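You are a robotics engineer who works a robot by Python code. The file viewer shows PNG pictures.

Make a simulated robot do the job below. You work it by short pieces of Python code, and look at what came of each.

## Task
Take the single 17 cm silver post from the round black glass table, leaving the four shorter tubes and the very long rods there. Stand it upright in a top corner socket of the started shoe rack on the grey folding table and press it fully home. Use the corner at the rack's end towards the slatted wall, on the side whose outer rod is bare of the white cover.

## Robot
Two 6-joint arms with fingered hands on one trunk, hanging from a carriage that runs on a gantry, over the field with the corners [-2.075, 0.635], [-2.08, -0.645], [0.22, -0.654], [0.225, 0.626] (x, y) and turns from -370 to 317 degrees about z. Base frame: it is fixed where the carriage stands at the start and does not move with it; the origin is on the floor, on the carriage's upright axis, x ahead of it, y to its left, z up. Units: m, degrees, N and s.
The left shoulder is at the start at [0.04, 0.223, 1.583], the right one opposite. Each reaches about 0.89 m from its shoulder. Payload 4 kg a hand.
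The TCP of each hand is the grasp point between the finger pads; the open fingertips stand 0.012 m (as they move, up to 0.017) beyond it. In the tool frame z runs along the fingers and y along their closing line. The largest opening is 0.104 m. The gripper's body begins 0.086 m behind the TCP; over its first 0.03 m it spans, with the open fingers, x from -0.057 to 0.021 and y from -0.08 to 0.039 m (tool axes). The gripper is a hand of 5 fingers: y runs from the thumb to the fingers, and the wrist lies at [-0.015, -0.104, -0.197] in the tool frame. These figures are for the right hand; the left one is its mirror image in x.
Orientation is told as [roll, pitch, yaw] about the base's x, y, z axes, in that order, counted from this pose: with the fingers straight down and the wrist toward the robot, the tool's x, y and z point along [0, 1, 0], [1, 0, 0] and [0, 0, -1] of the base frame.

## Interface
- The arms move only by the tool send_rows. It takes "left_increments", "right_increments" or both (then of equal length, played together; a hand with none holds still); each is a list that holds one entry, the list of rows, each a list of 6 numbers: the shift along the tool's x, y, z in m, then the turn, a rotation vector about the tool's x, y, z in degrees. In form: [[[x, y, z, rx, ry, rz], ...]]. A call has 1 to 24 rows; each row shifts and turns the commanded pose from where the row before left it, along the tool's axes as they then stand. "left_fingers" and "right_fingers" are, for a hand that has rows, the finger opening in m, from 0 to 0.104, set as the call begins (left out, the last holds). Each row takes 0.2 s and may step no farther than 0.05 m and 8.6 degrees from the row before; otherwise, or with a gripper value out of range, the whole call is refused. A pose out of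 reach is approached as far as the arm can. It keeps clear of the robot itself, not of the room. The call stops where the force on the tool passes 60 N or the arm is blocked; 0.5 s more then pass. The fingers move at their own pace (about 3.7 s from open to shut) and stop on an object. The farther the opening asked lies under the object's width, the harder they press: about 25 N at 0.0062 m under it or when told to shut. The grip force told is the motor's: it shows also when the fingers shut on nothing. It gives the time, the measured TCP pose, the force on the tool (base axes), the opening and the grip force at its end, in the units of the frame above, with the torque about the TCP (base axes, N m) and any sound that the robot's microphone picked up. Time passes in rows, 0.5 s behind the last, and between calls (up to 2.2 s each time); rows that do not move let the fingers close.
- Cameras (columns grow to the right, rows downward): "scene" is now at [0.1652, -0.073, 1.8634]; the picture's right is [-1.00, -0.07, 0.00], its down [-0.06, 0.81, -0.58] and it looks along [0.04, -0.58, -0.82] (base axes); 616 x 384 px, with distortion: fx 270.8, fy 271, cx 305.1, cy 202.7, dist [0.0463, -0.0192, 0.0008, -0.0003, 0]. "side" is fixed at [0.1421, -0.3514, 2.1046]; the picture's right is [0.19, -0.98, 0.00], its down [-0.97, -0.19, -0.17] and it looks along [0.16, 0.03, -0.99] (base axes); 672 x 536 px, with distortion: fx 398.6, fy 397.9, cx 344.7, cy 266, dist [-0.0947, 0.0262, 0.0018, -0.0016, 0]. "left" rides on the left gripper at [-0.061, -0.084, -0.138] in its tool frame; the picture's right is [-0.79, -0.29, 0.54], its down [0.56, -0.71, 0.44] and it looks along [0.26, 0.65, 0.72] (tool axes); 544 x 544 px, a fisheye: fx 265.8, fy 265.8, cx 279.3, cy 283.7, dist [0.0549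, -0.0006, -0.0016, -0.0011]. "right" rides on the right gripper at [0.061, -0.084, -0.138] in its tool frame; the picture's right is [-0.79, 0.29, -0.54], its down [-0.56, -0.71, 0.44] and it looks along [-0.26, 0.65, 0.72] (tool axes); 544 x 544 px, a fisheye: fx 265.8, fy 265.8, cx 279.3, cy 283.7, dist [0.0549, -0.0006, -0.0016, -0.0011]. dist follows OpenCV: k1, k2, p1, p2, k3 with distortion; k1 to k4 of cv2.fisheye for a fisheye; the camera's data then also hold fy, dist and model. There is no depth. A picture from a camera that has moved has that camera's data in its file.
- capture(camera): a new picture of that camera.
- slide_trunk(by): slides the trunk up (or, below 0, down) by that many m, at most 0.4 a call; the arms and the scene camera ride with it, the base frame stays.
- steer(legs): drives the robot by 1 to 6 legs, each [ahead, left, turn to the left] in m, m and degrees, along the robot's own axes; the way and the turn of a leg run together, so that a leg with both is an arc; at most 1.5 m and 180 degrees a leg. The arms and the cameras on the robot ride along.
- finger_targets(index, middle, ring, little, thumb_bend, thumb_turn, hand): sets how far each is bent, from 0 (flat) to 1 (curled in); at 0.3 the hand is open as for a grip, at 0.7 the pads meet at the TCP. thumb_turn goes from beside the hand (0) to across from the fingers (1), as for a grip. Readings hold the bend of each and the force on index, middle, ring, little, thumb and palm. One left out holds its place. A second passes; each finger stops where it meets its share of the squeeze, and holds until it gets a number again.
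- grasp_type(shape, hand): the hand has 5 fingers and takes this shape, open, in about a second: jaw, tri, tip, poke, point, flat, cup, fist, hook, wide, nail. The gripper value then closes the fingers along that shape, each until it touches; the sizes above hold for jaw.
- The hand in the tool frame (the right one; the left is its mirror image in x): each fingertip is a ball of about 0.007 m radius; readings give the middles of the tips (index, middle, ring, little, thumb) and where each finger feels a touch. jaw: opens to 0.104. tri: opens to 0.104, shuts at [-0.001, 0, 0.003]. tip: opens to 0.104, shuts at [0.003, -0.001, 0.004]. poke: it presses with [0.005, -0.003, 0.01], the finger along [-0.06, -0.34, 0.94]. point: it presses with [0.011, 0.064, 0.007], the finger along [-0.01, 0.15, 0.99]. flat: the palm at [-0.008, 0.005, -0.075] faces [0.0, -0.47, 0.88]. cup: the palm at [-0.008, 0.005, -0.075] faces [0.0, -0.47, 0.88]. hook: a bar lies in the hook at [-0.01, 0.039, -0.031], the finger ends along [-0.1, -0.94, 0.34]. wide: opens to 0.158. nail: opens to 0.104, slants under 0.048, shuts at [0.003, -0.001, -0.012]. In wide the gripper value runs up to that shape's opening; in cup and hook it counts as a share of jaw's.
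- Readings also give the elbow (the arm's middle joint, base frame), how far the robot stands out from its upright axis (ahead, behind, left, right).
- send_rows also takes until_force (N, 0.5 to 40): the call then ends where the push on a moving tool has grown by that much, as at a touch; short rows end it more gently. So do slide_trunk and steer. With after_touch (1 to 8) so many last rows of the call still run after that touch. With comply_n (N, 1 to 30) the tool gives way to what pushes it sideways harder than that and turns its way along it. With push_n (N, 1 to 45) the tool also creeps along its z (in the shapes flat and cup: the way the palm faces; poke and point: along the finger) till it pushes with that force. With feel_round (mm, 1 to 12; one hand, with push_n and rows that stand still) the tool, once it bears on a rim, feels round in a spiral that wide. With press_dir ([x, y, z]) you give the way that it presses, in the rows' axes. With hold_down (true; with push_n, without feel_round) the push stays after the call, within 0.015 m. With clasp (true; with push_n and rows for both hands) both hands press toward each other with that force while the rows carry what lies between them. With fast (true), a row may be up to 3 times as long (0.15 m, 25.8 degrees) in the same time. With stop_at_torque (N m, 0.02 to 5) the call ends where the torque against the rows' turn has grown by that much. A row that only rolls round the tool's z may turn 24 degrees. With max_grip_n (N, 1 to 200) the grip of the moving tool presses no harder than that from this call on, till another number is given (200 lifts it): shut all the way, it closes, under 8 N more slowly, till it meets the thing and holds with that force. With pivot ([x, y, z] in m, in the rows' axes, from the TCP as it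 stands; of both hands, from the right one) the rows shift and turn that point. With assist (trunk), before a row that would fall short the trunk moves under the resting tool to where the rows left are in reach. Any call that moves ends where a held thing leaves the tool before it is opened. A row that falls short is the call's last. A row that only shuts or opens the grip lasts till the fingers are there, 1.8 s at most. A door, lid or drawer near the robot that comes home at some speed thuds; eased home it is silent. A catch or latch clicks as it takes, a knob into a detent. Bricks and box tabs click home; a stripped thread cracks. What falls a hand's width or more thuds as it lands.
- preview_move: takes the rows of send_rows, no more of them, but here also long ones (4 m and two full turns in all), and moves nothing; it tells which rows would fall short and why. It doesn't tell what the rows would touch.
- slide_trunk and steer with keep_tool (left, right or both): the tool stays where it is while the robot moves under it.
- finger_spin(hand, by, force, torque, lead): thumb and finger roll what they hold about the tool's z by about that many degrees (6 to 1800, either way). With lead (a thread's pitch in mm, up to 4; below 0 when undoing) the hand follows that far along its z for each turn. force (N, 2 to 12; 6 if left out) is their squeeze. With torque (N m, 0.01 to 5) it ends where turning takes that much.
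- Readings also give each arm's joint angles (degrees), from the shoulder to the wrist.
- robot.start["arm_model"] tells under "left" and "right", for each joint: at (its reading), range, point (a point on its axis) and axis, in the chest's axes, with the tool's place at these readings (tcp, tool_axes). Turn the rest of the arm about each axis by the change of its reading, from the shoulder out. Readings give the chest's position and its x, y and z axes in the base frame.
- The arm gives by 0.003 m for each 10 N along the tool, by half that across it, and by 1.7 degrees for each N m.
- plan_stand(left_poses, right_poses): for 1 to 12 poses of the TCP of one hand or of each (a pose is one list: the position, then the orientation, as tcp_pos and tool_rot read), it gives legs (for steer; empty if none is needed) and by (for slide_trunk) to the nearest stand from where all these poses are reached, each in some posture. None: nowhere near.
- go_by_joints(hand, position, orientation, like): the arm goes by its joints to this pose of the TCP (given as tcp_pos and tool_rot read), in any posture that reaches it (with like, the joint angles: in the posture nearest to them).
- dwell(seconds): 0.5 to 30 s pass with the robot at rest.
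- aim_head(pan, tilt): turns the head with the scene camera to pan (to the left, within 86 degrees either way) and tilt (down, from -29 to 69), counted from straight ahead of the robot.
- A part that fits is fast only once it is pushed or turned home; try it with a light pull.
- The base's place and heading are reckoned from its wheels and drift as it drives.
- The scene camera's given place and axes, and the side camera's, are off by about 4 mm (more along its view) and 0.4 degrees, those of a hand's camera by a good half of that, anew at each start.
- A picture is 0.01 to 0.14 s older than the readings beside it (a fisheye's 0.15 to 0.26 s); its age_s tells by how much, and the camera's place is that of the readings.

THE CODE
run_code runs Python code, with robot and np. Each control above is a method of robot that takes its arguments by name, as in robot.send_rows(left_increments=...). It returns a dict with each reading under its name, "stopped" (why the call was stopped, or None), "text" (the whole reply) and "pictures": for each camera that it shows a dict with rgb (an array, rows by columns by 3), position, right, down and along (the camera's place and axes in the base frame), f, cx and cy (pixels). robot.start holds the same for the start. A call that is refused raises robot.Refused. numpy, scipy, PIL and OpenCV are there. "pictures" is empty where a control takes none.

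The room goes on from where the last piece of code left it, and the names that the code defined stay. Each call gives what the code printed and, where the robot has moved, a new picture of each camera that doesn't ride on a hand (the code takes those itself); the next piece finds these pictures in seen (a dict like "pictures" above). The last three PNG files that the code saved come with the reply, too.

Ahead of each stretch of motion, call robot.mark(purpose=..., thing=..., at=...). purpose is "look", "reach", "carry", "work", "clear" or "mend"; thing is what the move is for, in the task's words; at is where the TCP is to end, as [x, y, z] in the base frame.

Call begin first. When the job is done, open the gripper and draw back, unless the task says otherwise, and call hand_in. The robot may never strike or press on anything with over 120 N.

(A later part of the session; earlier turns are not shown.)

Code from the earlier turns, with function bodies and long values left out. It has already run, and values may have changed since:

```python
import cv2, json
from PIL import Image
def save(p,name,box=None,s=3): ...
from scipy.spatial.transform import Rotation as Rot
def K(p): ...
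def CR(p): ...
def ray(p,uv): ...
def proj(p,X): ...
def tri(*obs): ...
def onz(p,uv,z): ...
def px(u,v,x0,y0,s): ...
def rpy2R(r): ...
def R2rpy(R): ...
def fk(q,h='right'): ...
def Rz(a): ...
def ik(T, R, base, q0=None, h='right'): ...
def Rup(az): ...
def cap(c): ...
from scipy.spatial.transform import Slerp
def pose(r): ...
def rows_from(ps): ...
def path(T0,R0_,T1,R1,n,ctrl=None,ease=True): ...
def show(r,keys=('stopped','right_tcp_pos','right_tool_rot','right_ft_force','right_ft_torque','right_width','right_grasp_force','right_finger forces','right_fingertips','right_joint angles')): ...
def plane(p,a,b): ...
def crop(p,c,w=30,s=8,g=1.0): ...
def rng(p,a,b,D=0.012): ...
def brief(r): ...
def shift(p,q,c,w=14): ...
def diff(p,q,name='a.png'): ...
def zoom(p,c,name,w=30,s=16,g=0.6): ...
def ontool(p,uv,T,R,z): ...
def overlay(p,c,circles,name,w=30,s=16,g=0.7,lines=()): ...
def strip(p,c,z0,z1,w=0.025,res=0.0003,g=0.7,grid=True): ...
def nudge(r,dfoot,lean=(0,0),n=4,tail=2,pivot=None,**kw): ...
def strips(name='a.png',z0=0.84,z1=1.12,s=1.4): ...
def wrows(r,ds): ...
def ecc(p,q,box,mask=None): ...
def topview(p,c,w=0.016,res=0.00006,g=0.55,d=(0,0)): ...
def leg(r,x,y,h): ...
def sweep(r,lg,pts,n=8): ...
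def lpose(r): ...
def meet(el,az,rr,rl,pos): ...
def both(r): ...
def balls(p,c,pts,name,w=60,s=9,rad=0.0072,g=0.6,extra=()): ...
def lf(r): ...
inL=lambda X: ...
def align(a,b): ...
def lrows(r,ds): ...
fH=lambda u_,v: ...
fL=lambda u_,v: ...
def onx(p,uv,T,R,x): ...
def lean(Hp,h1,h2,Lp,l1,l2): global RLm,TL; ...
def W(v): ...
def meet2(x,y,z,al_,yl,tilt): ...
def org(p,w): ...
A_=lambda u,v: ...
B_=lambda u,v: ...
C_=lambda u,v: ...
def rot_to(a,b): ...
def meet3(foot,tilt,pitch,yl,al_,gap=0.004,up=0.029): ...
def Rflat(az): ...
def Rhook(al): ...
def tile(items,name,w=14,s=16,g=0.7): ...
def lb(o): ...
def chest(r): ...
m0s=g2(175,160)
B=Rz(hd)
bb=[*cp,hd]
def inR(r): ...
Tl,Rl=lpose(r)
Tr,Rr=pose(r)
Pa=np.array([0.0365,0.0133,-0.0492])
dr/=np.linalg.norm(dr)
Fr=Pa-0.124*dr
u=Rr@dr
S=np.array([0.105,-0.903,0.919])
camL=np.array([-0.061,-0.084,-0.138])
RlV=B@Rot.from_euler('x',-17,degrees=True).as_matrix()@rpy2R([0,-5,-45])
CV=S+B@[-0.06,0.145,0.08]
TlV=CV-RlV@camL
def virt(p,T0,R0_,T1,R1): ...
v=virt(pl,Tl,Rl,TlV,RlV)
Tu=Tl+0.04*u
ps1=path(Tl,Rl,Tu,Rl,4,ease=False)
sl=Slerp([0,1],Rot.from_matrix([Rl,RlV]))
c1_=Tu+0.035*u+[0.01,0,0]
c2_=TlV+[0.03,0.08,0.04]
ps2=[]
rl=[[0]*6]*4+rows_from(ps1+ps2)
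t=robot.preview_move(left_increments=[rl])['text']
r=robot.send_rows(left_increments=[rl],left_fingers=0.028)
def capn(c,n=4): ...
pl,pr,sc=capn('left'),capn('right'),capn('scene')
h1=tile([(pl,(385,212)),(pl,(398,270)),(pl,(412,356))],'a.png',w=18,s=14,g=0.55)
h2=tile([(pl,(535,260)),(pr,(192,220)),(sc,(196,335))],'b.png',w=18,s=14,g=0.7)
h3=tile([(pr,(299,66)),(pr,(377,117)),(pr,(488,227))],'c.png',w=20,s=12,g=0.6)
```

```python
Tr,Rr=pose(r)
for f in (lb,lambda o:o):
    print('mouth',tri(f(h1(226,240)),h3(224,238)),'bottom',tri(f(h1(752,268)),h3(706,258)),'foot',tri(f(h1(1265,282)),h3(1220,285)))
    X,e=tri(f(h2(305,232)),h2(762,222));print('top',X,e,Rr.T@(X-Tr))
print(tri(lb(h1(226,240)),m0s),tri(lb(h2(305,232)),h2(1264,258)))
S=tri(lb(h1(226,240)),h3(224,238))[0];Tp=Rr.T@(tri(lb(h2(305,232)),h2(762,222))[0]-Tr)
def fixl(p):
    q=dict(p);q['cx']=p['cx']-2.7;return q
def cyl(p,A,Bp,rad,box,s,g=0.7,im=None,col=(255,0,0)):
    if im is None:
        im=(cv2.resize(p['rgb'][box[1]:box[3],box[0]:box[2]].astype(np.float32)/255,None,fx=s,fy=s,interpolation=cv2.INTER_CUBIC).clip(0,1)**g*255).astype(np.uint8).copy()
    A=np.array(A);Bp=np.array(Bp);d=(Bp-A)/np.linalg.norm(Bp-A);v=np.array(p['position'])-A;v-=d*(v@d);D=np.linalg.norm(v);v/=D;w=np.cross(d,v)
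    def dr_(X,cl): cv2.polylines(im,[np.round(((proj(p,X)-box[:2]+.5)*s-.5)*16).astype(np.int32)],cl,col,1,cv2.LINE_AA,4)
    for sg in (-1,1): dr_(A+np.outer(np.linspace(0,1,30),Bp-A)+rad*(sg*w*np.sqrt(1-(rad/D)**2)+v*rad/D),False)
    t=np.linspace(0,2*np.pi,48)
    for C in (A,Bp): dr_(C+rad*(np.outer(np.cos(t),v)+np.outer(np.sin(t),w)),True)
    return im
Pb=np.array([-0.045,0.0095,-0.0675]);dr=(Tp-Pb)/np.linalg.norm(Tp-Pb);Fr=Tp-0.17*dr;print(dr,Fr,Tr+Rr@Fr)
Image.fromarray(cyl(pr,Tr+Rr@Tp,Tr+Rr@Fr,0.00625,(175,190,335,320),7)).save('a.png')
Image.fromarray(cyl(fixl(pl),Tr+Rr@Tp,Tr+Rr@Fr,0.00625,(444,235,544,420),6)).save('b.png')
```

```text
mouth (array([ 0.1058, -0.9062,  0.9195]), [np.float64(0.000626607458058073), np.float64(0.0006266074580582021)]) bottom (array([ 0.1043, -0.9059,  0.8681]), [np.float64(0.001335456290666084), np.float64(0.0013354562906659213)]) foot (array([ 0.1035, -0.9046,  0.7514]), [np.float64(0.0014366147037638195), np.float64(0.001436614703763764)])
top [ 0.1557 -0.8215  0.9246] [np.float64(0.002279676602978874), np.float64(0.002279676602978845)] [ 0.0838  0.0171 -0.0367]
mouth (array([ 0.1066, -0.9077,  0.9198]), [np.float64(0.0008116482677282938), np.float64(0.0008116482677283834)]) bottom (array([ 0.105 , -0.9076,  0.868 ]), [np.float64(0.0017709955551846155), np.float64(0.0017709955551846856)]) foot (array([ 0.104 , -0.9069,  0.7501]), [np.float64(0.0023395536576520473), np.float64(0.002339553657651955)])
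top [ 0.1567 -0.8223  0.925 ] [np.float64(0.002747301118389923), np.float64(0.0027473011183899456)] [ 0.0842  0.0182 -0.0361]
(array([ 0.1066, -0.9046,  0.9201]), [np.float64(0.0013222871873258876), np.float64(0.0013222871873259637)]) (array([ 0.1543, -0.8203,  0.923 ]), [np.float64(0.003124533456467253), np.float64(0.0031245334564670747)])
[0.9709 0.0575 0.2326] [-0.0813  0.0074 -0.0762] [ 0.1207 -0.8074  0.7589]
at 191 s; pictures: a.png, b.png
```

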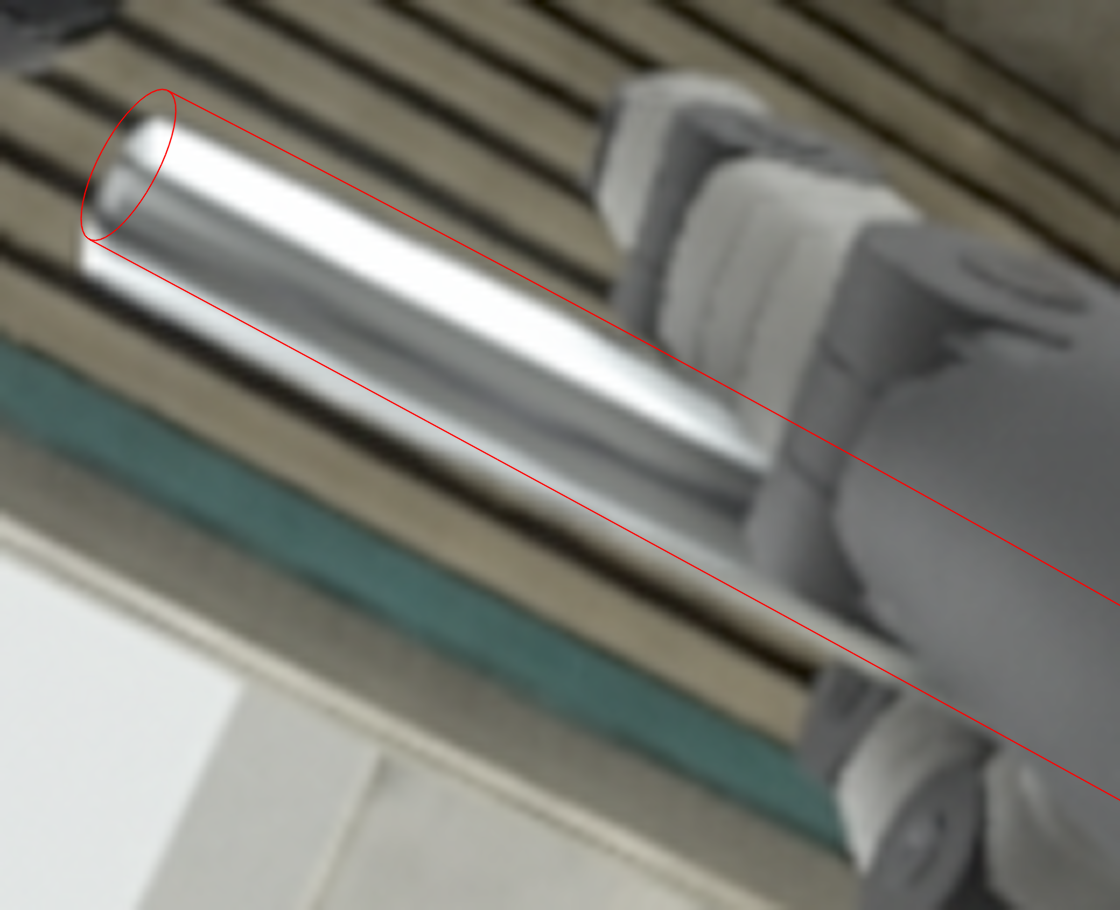

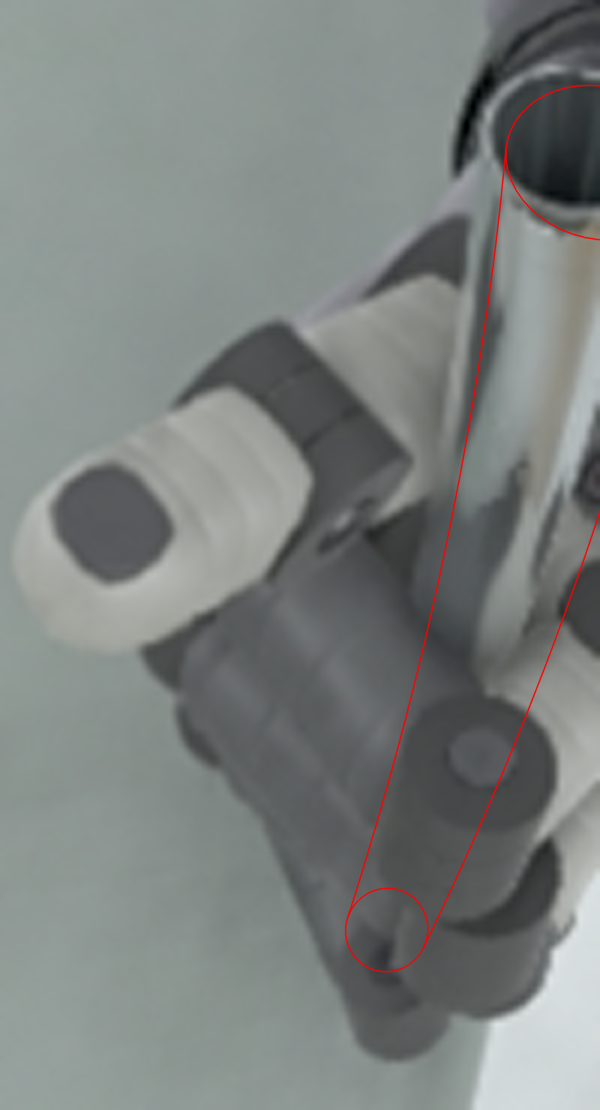

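```python
o,d=ray(*h2(762,222));X=Tr+Rr@Tp;Tp=Rr.T@(o+d*((X-o)@d)-Tr)
dr=(Tp-Pb)/np.linalg.norm(Tp-Pb);Fr=Tp-0.17*dr;print(Tp,dr,Fr)
S=np.array([0.1055,-0.905,0.9195])
RrS=B@Rhook(108);TrS=S+[0,0,0.010]-RrS@Fr
psr=path(Tr,Rr,TrS,RrS,18,ctrl=[TrS[0],Tr[1]+0.005,TrS[2]+0.06])
q_=r['right_joint angles']
for T2_,R2_ in psr[::2]:
    q_=ik(T2_,R2_,bb,q_,'right')[0];print(q_.round(1)[1],(T2_+R2_@Fr).round(3),(T2_+R2_@[-0.058,0.045,-0.075]).round(3),(T2_+R2_@[0.049,0.055,-0.043]).round(3))
rr=rows_from(psr)
t=robot.preview_move(right_increments=[rr])['text'];print(t)
if 'would fall short' not in t:
    robot.mark(purpose='carry',thing='17 cm silver post',at=[float(v) for v in TrS])
    r=robot.send_rows(right_increments=[rr+[[0]*6]*2]);both(r)
    pl,pr,sc=capn('left'),capn('right'),capn('scene');save(pl,'left.png',s=2);save(pr,'right.png',s=2);save(sc,'scene.png',(150,240,260,340),9)
```

```text
[ 0.0829  0.0157 -0.0351] [0.9684 0.0466 0.2451] [-0.0817  0.0077 -0.0768]
-9.1 [ 0.12  -0.808  0.758] [ 0.135 -0.845  0.778] [ 0.165 -0.855  0.886]
-9.9 [ 0.117 -0.808  0.788] [ 0.131 -0.844  0.808] [ 0.16  -0.854  0.916]
-10.7 [ 0.113 -0.809  0.828] [ 0.126 -0.846  0.849] [ 0.152 -0.855  0.957]
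-11.4 [ 0.109 -0.814  0.869] [ 0.121 -0.851  0.891] [ 0.144 -0.859  1.   ]
-11.6 [ 0.106 -0.824  0.905] [ 0.117 -0.86   0.927] [ 0.137 -0.868  1.037]
-11.2 [ 0.104 -0.838  0.93 ] [ 0.114 -0.874  0.953] [ 0.13  -0.88   1.063]
-10.4 [ 0.103 -0.855  0.942] [ 0.112 -0.891  0.965] [ 0.125 -0.897  1.077]
-9.4 [ 0.103 -0.875  0.942] [ 0.112 -0.911  0.967] [ 0.122 -0.915  1.078]
-8.4 [ 0.104 -0.892  0.937] [ 0.112 -0.928  0.961] [ 0.119 -0.932  1.073]
-7.7 [ 0.105 -0.905  0.93 ] [ 0.113 -0.941  0.955] [ 0.119 -0.944  1.067]
right hand would fall short: row 7 (row 7: the arm would meet the robot's body; short by 0.01 m and 0.0 degrees; another posture of the arm reaches the last pose; with assist the robot looks for a place from which the rows are in reach)
right fingertips at the last pose, as now bent (base frame): [[0.092, -0.898, 1.018], [0.093, -0.896, 1.001], [0.091, -0.896, 0.983], [0.101, -0.894, 0.969], [0.118, -0.939, 1.066]]
at 191 s; pictures: scene, side
```

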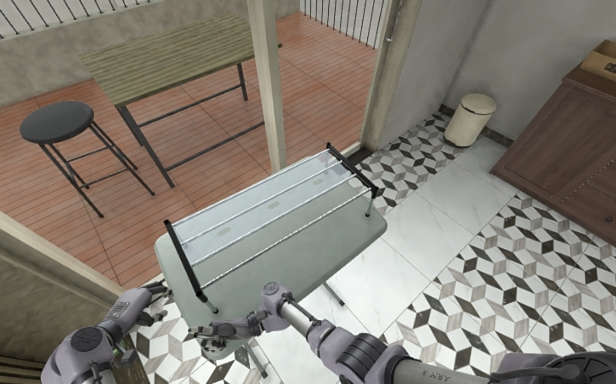

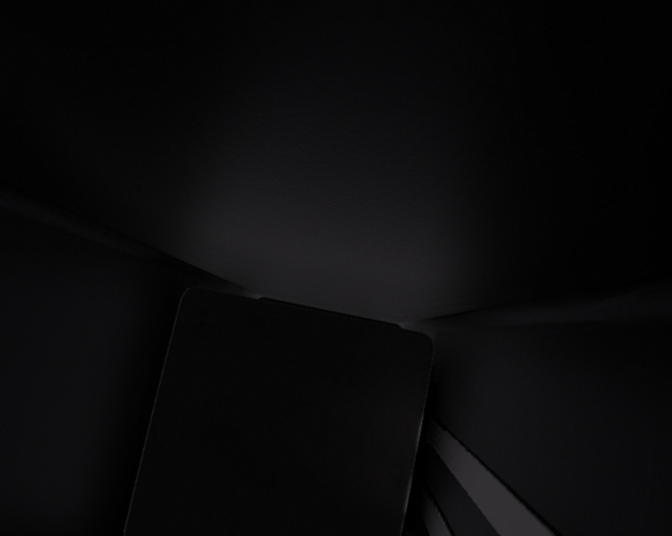

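```python
psr=path(Tr,Rr,TrS,RrS,18,ctrl=[TrS[0]-0.04,Tr[1]+0.003,TrS[2]+0.06])
rr=rows_from(psr)
t=robot.preview_move(right_increments=[rr])['text'];print(t)
if 'would fall short' not in t:
    robot.mark(purpose='carry',thing='17 cm silver post',at=[float(v) for v in TrS])
    r=robot.send_rows(right_increments=[rr+[[0]*6]*2]);both(r)
    pl,pr,sc=capn('left'),capn('right'),capn('scene');save(pl,'left.png',s=2);save(pr,'right.png',s=2);save(sc,'scene.png',(150,240,260,340),9)
```

```text
every row is in reach
right fingertips at the last pose, as now bent (base frame): [[0.092, -0.898, 1.018], [0.093, -0.896, 1.001], [0.091, -0.895, 0.982], [0.101, -0.894, 0.968], [0.118, -0.939, 1.066]]
None ['robot x, y, heading: [0.0894, -0.3294, -90.0]', 'chest position: [0.0891, -0.335, 1.3506]']
left tcp_pos [0.189, -0.9542, 0.881]
left tool_rot [-12.9, -16.9, -132.7]
left ft_force [0.2, 0.6, -0.1]
left mean force [-0.23, -0.27, 0.33]
left width 0.0291
left grasp_force 0.0
left finger forces [0.0, 0.0, 0.0, 0.1, 0.1, 0.1]
left fingertips [[-0.007, 0.0215, 0.0042], [0.0103, 0.0219, 0.0045], [0.0262, -0.0064, -0.0552], [0.0418, -0.0089, -0.0609], [-0.0005, -0.0223, 0.0031]]
left joint angles [27.8, -2.2, 0.0, 70.4, 44.6, -67.0, -45.8]
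right tcp_pos [0.1535, -0.8777, 1.0277]
right tool_rot [104.0, -2.2, -72.4]
right ft_force [-0.4, 0.2, -0.2]
right mean force [-0.14, 0.15, 0.03]
right width 0.0001
right grasp_force 24.7
right finger forces [9.3, 1.7, 4.4, 4.4, 1.8, 3.6]
right fingertips [[0.0074, -0.0012, -0.065], [-0.0105, -0.0029, -0.0681], [-0.0272, -0.0048, -0.074], [-0.0427, -0.0042, -0.0677], [0.0485, 0.0484, -0.0427]]
right touch [[0.006, 0.0017, -0.06], [-0.0107, 0.0019, -0.0654], [-0.027, 0.0123, -0.0641], [-0.0429, 0.0004, -0.069], [0.0355, 0.0133, -0.055]]
right joint angles [21.4, -7.8, 0.0, 69.9, 95.6, -67.8, 3.2]
at 195 s; pictures: scene, side, left.png, right.png, scene.png
```

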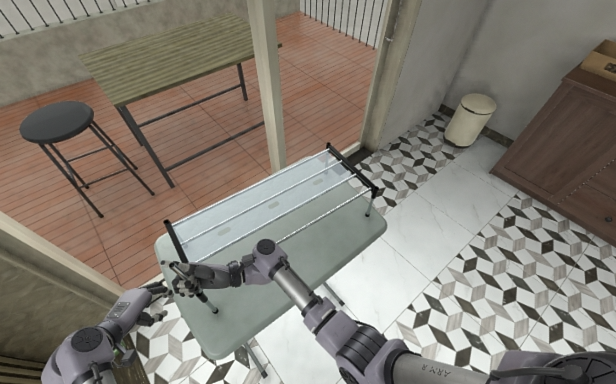

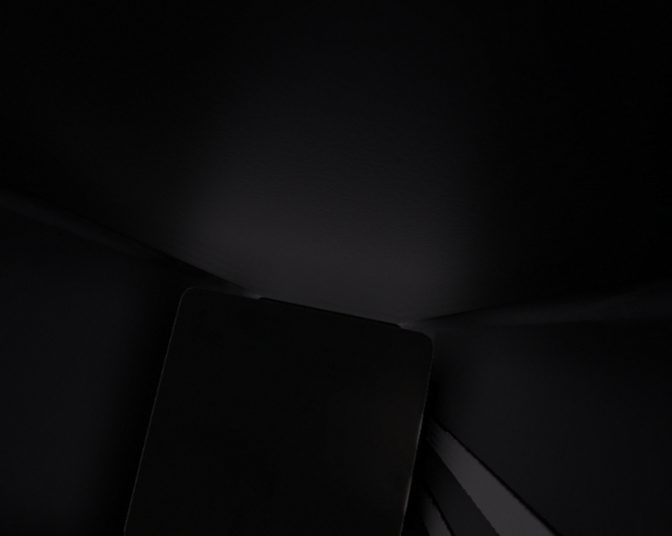

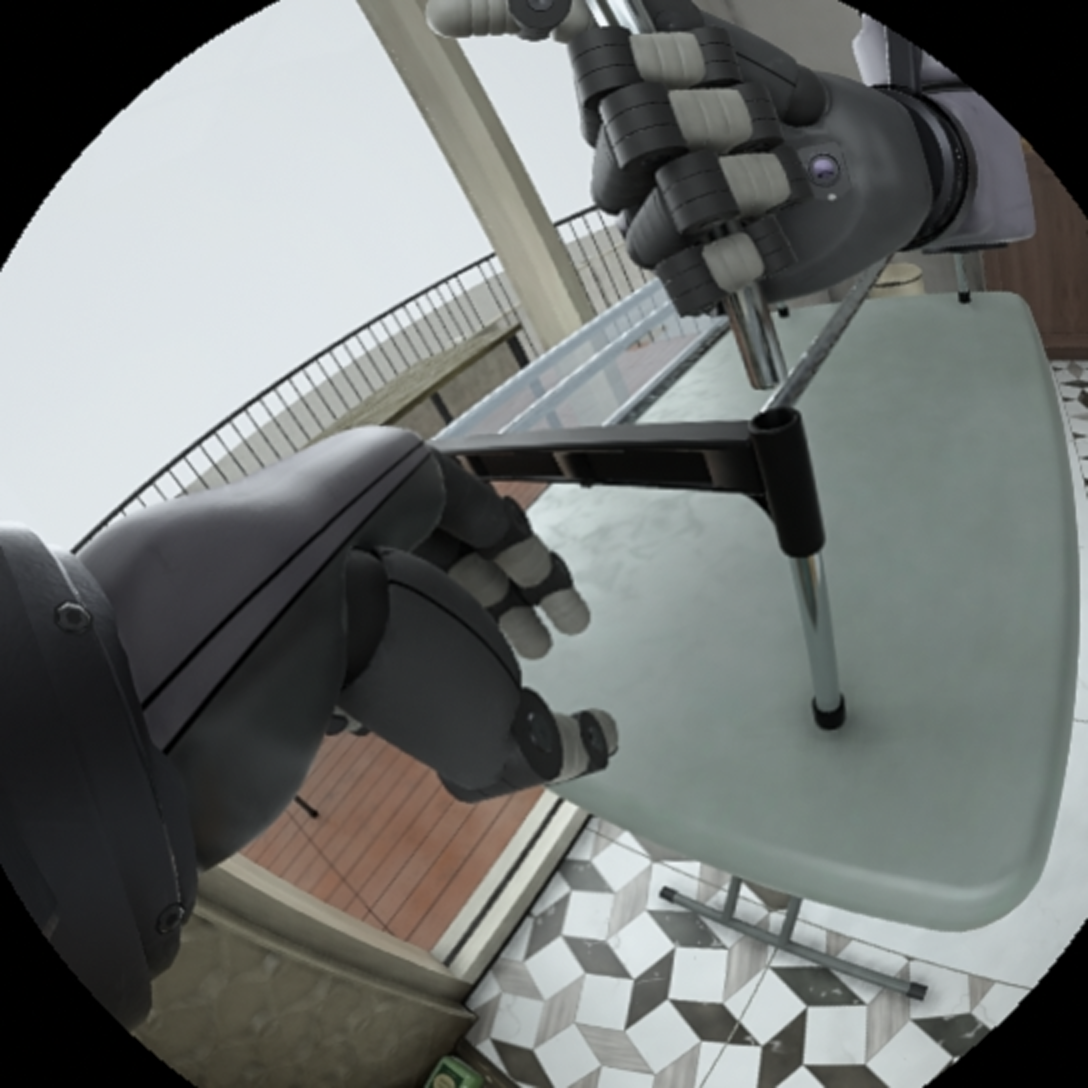

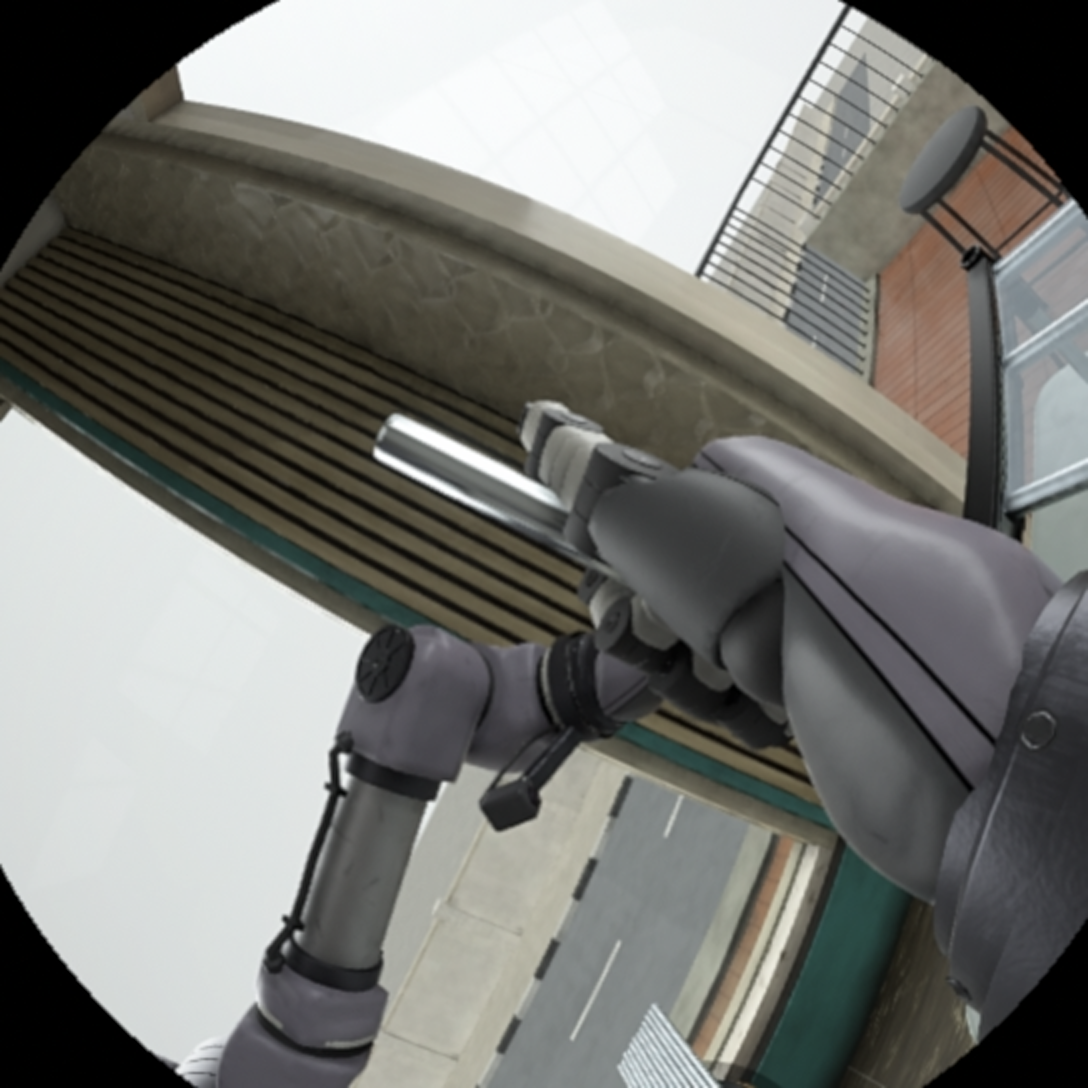

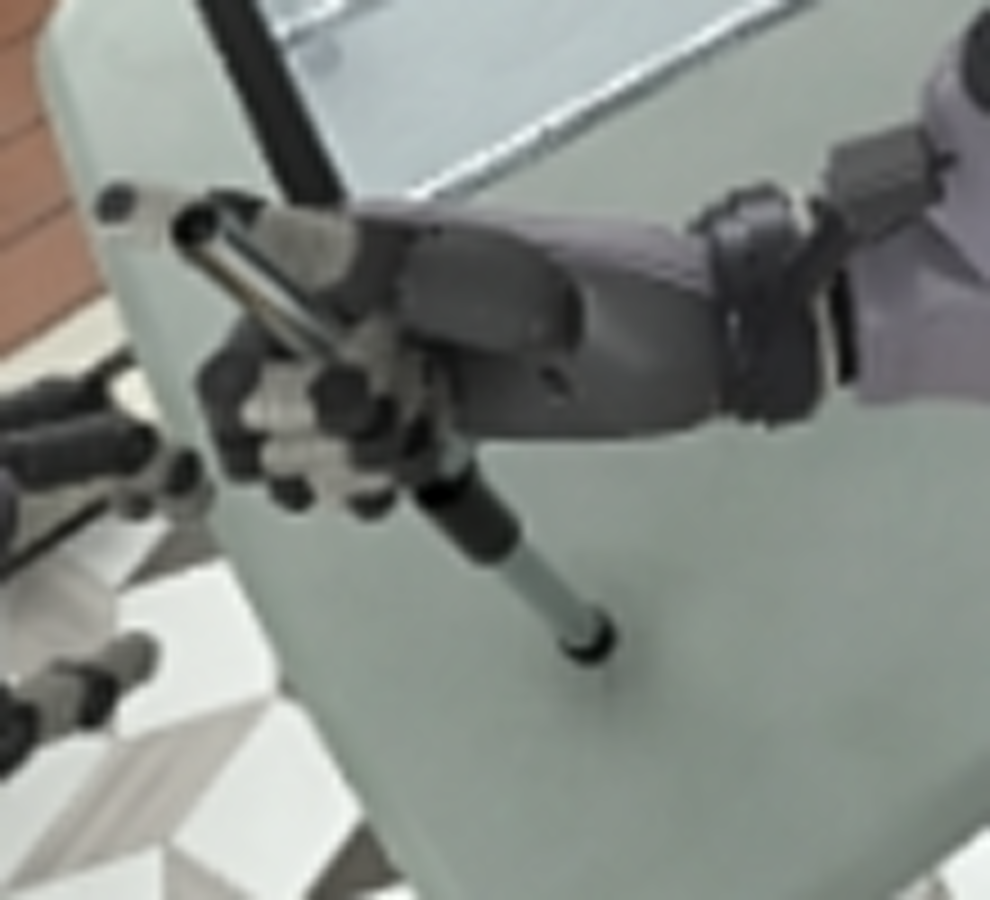

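```python
def rect(p,C,z0,z1,hw=0.016,res=0.0001,g=0.6,grid=True):
    v=np.array(p['position'])-C;v[2]=0;v/=np.linalg.norm(v);w=np.cross([0,0,1],v)
    xs=np.arange(-hw,hw,res)+res/2;zs=np.arange(z1,z0,-res)-res/2
    X=C*[1,1,0]+xs[None,:,None]*w+zs[:,None,None]*np.array([0,0,1.])
    uv=proj(p,X.reshape(-1,3)).reshape(len(zs),len(xs),2).astype(np.float32)
    im=cv2.remap(p['rgb'].astype(np.float32)/255,uv[...,0],uv[...,1],cv2.INTER_CUBIC).clip(0,1)**g
    im=(im*255).astype(np.uint8).copy()
    if grid:
        for x,col in ((-0.00625,(255,0,0)),(0.00625,(255,0,0)),(-0.009,(0,255,0)),(0.009,(0,255,0))):
            im[::6,int(round((x+hw)/res-.5))]=col
    return im,w
k1=tile([(pl,(388,210)),(pl,(383,188)),(sc,(199,293))],'a.png',w=18,s=14,g=0.55)
k2=tile([(sc,(172,265)),(sc,(215,311)),(pl,(415,357))],'b.png',w=18,s=14,g=0.55)
```

```text
at 195 s; pictures: a.png, b.png
```

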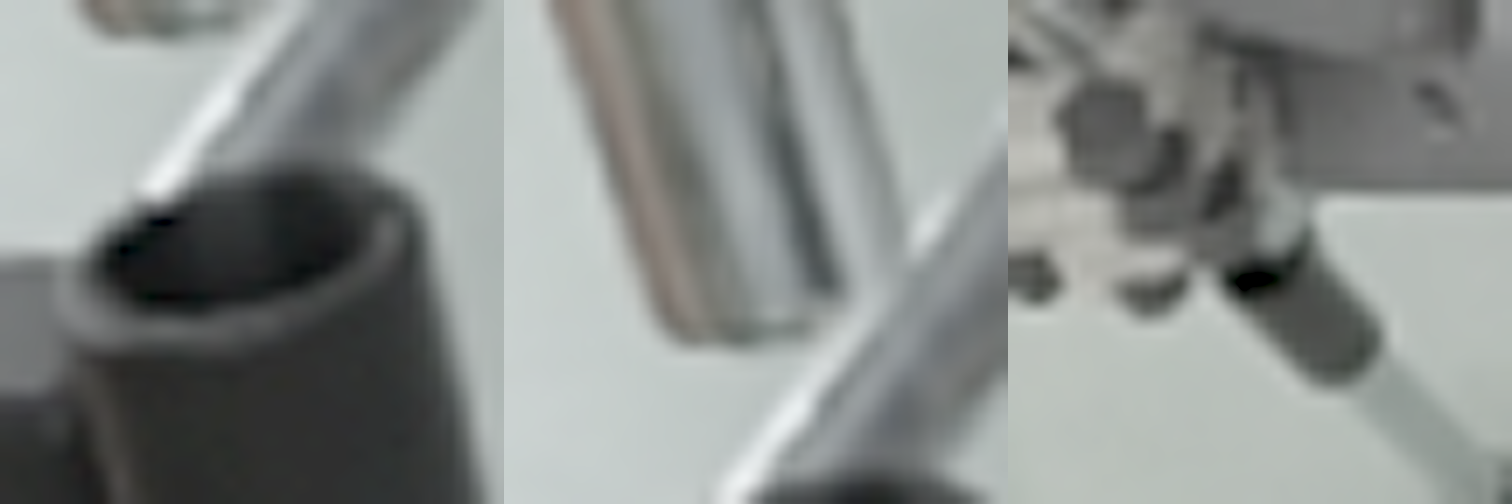

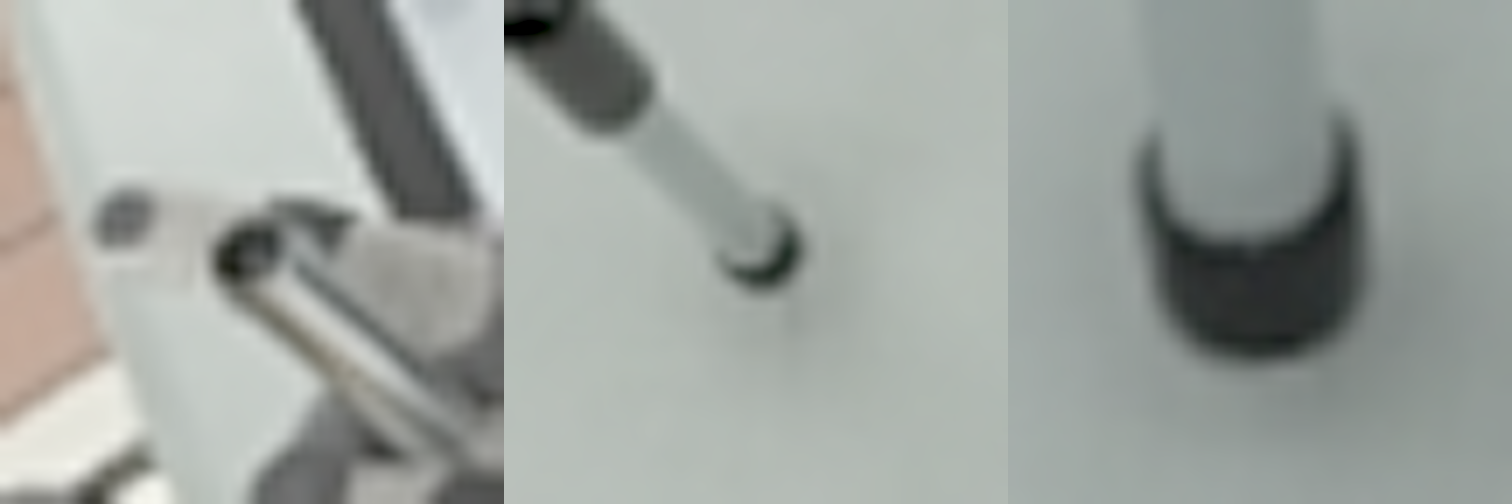

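```python
def near(obs,X):
    o,d=ray(*obs);return o+d*((X-o)@d)
plf=fixl(pl)
Sl=near((plf,k1(241,258)[1]),S);Ss=near((sc,m0s[1]),S);print(Sl,Ss,k1(1268,265)[1],m0s[1])
def lab(im,z1,res,step=0.01):
    for z in np.arange(np.floor(z1/step)*step,z1-im.shape[0]*res,-step):
        y=int((z1-z)/res);cv2.line(im,(0,y),(8,y),(0,0,255),1);cv2.putText(im,f'{z:.3f}',(9,y+4),0,0.35,(0,0,255),1)
    return im
a1,wl=rect(plf,Sl,0.74,1.06,hw=0.02,res=0.00025);a2,ws=rect(sc,Ss,0.73,1.13,hw=0.02,res=0.00025)
a1=np.vstack([np.zeros((280,160,3),np.uint8),a1,np.zeros((40,160,3),np.uint8)])[:1600]
Image.fromarray(np.hstack([lab(a1.copy(),1.13,0.00025,0.02),a2[:1600]]).transpose(1,0,2)).save('a.png');print(wl,ws)
def close():
    a1,_=rect(plf,Sl,0.895,0.965,res=0.00007);a2,_=rect(sc,Ss,0.895,0.965,res=0.00007);a3,_=rect(plf,Sl,1.0,1.07,res=0.00007);a4,_=rect(sc,Ss,1.05,1.12,res=0.00007)
    Image.fromarray(np.hstack([lab(a1[:1000].copy(),0.965,0.00007,0.005),a2[:1000],lab(a3[:1000].copy(),1.07,0.00007,0.005),lab(a4[:1000].copy(),1.12,0.00007,0.005)])).save('b.png');print(a1.shape)
close()
```

```text
[ 0.1054 -0.9032  0.9183] [ 0.1066 -0.9035  0.9188] (199.10714285714286, 293.4642857142857) (198.46875, 293.53125)
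[-0.3684  0.9297  0.    ] [-0.9833 -0.1819  0.    ]
(1000, 458, 3)
at 195 s; pictures: a.png, b.png
```

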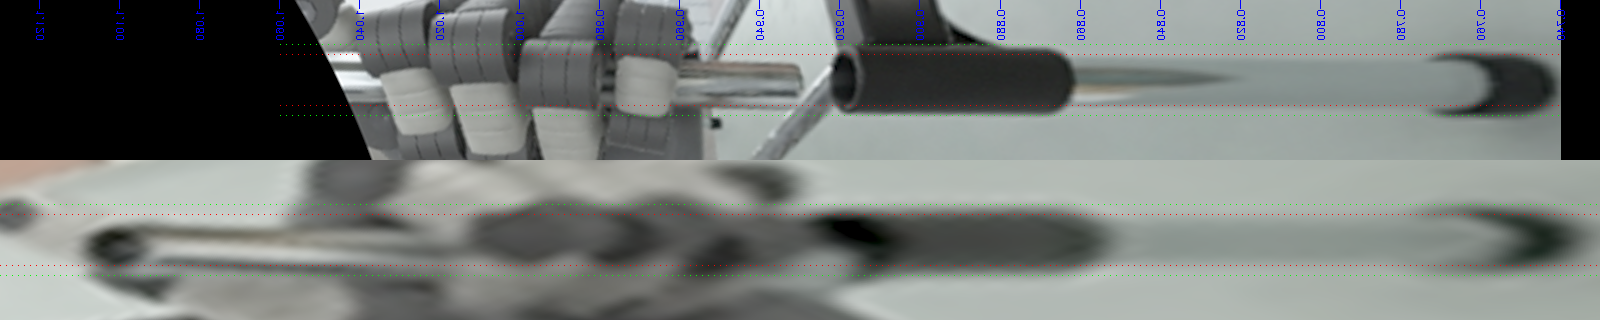

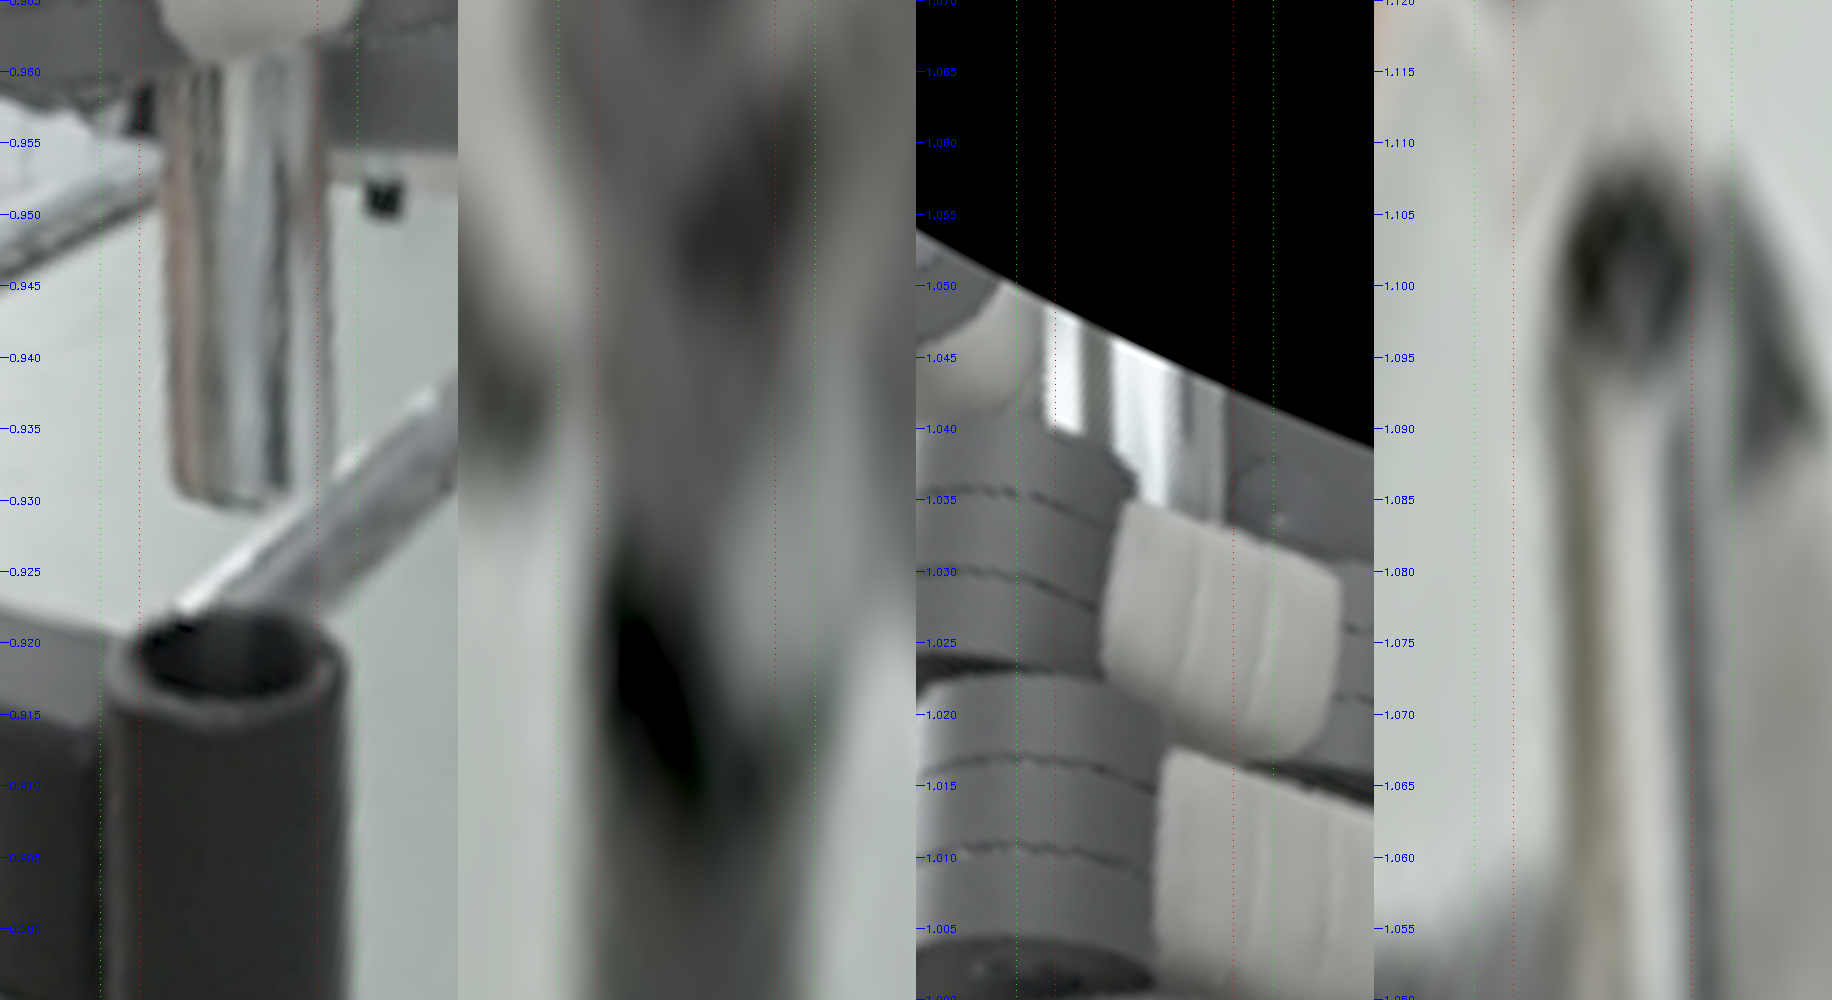

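```python
def adj(r,d,lean=(0,0),n=3):
    Tr,Rr=pose(r);M=rot_to(np.array([lean[0],lean[1],1])/np.linalg.norm([lean[0],lean[1],1]),np.array([0,0,1.]))
    R1=M@Rr;T1=Tr+Rr@Fr+np.array(d)-R1@Fr
    return rows_from(path(Tr,Rr,T1,R1,n,ease=False))
Tr,Rr=pose(r)
robot.mark(purpose='carry',thing='17 cm silver post',at=[float(v) for v in Tr+[0.003,0.001,-0.0075]])
r=robot.send_rows(right_increments=[adj(r,[0.0057,0.0007,-0.0075],(0.025,-0.007),4)+[[0]*6]*2]);brief(r)
def look():
    global pl,pr,sc,plf,Sl,Ss
    pl,sc=capn('left'),capn('scene');plf=fixl(pl)
    t=REF['pl']['rgb'][222:285,365:420].astype(np.float32).mean(2);im=pl['rgb'].astype(np.float32).mean(2)
    M=np.array([[1,0,365],[0,1,222]],np.float32);_,M=cv2.findTransformECC(t,im,M,cv2.MOTION_TRANSLATION)
    sh=M[:,2]-[365,222];print('shift',sh)
    Sl=near((plf,np.array(REF['ml'])+sh),S);Ss=near((sc,m0s[1]),S);close();print(Sl,Ss)
    tile([(pl,(388,205)),(sc,(199,293))],'a.png',w=22,s=16,g=0.55)
REF=dict(pl=pl,sc=sc,ml=k1(241,258)[1]);look()
```

```text
stopped None
right_tcp_pos [0.1579, -0.8756, 1.0204]
right_tool_rot [105.5, -3.4, -72.5]
right_ft_force [-0.1, -0.5, -0.2]
right_mean force [-0.36, 0.35, 0.12]
right_ft_torque [-0.02, -0.01, -0.02]
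right_width 0.0001
right_grasp_force 24.8
right_bend [1.0, 1.0, 1.0, 1.0, 0.77, 0.13]
right_finger forces [9.4, 1.8, 4.4, 4.5, 1.8, 3.6]
right_fingertips [[0.0074, -0.0012, -0.065], [-0.0105, -0.0029, -0.0681], [-0.0272, -0.0048, -0.074], [-0.0427, -0.0042, -0.0677], [0.0485, 0.0484, -0.0427]]
right_touch [[0.0065, 0.002, -0.0607], [-0.0113, 0.0011, -0.0651], [-0.0275, 0.0128, -0.064], [-0.043, -0.0008, -0.0683], [0.0346, 0.0125, -0.0554]]
right_joint angles [22.4, -7.8, 0.0, 65.7, 99.0, -68.2, -1.1]
["right joints allow a turn about the tool's z of: [110.0, -20.0]", 'robot x, y, heading: [0.0894, -0.3294, -90.0]']
shift [-0.1313 -0.0804]
(1000, 458, 3)
[ 0.1055 -0.9035  0.9184] [ 0.1066 -0.9035  0.9189]
at 197 s; pictures: scene, side, b.png, a.png
```

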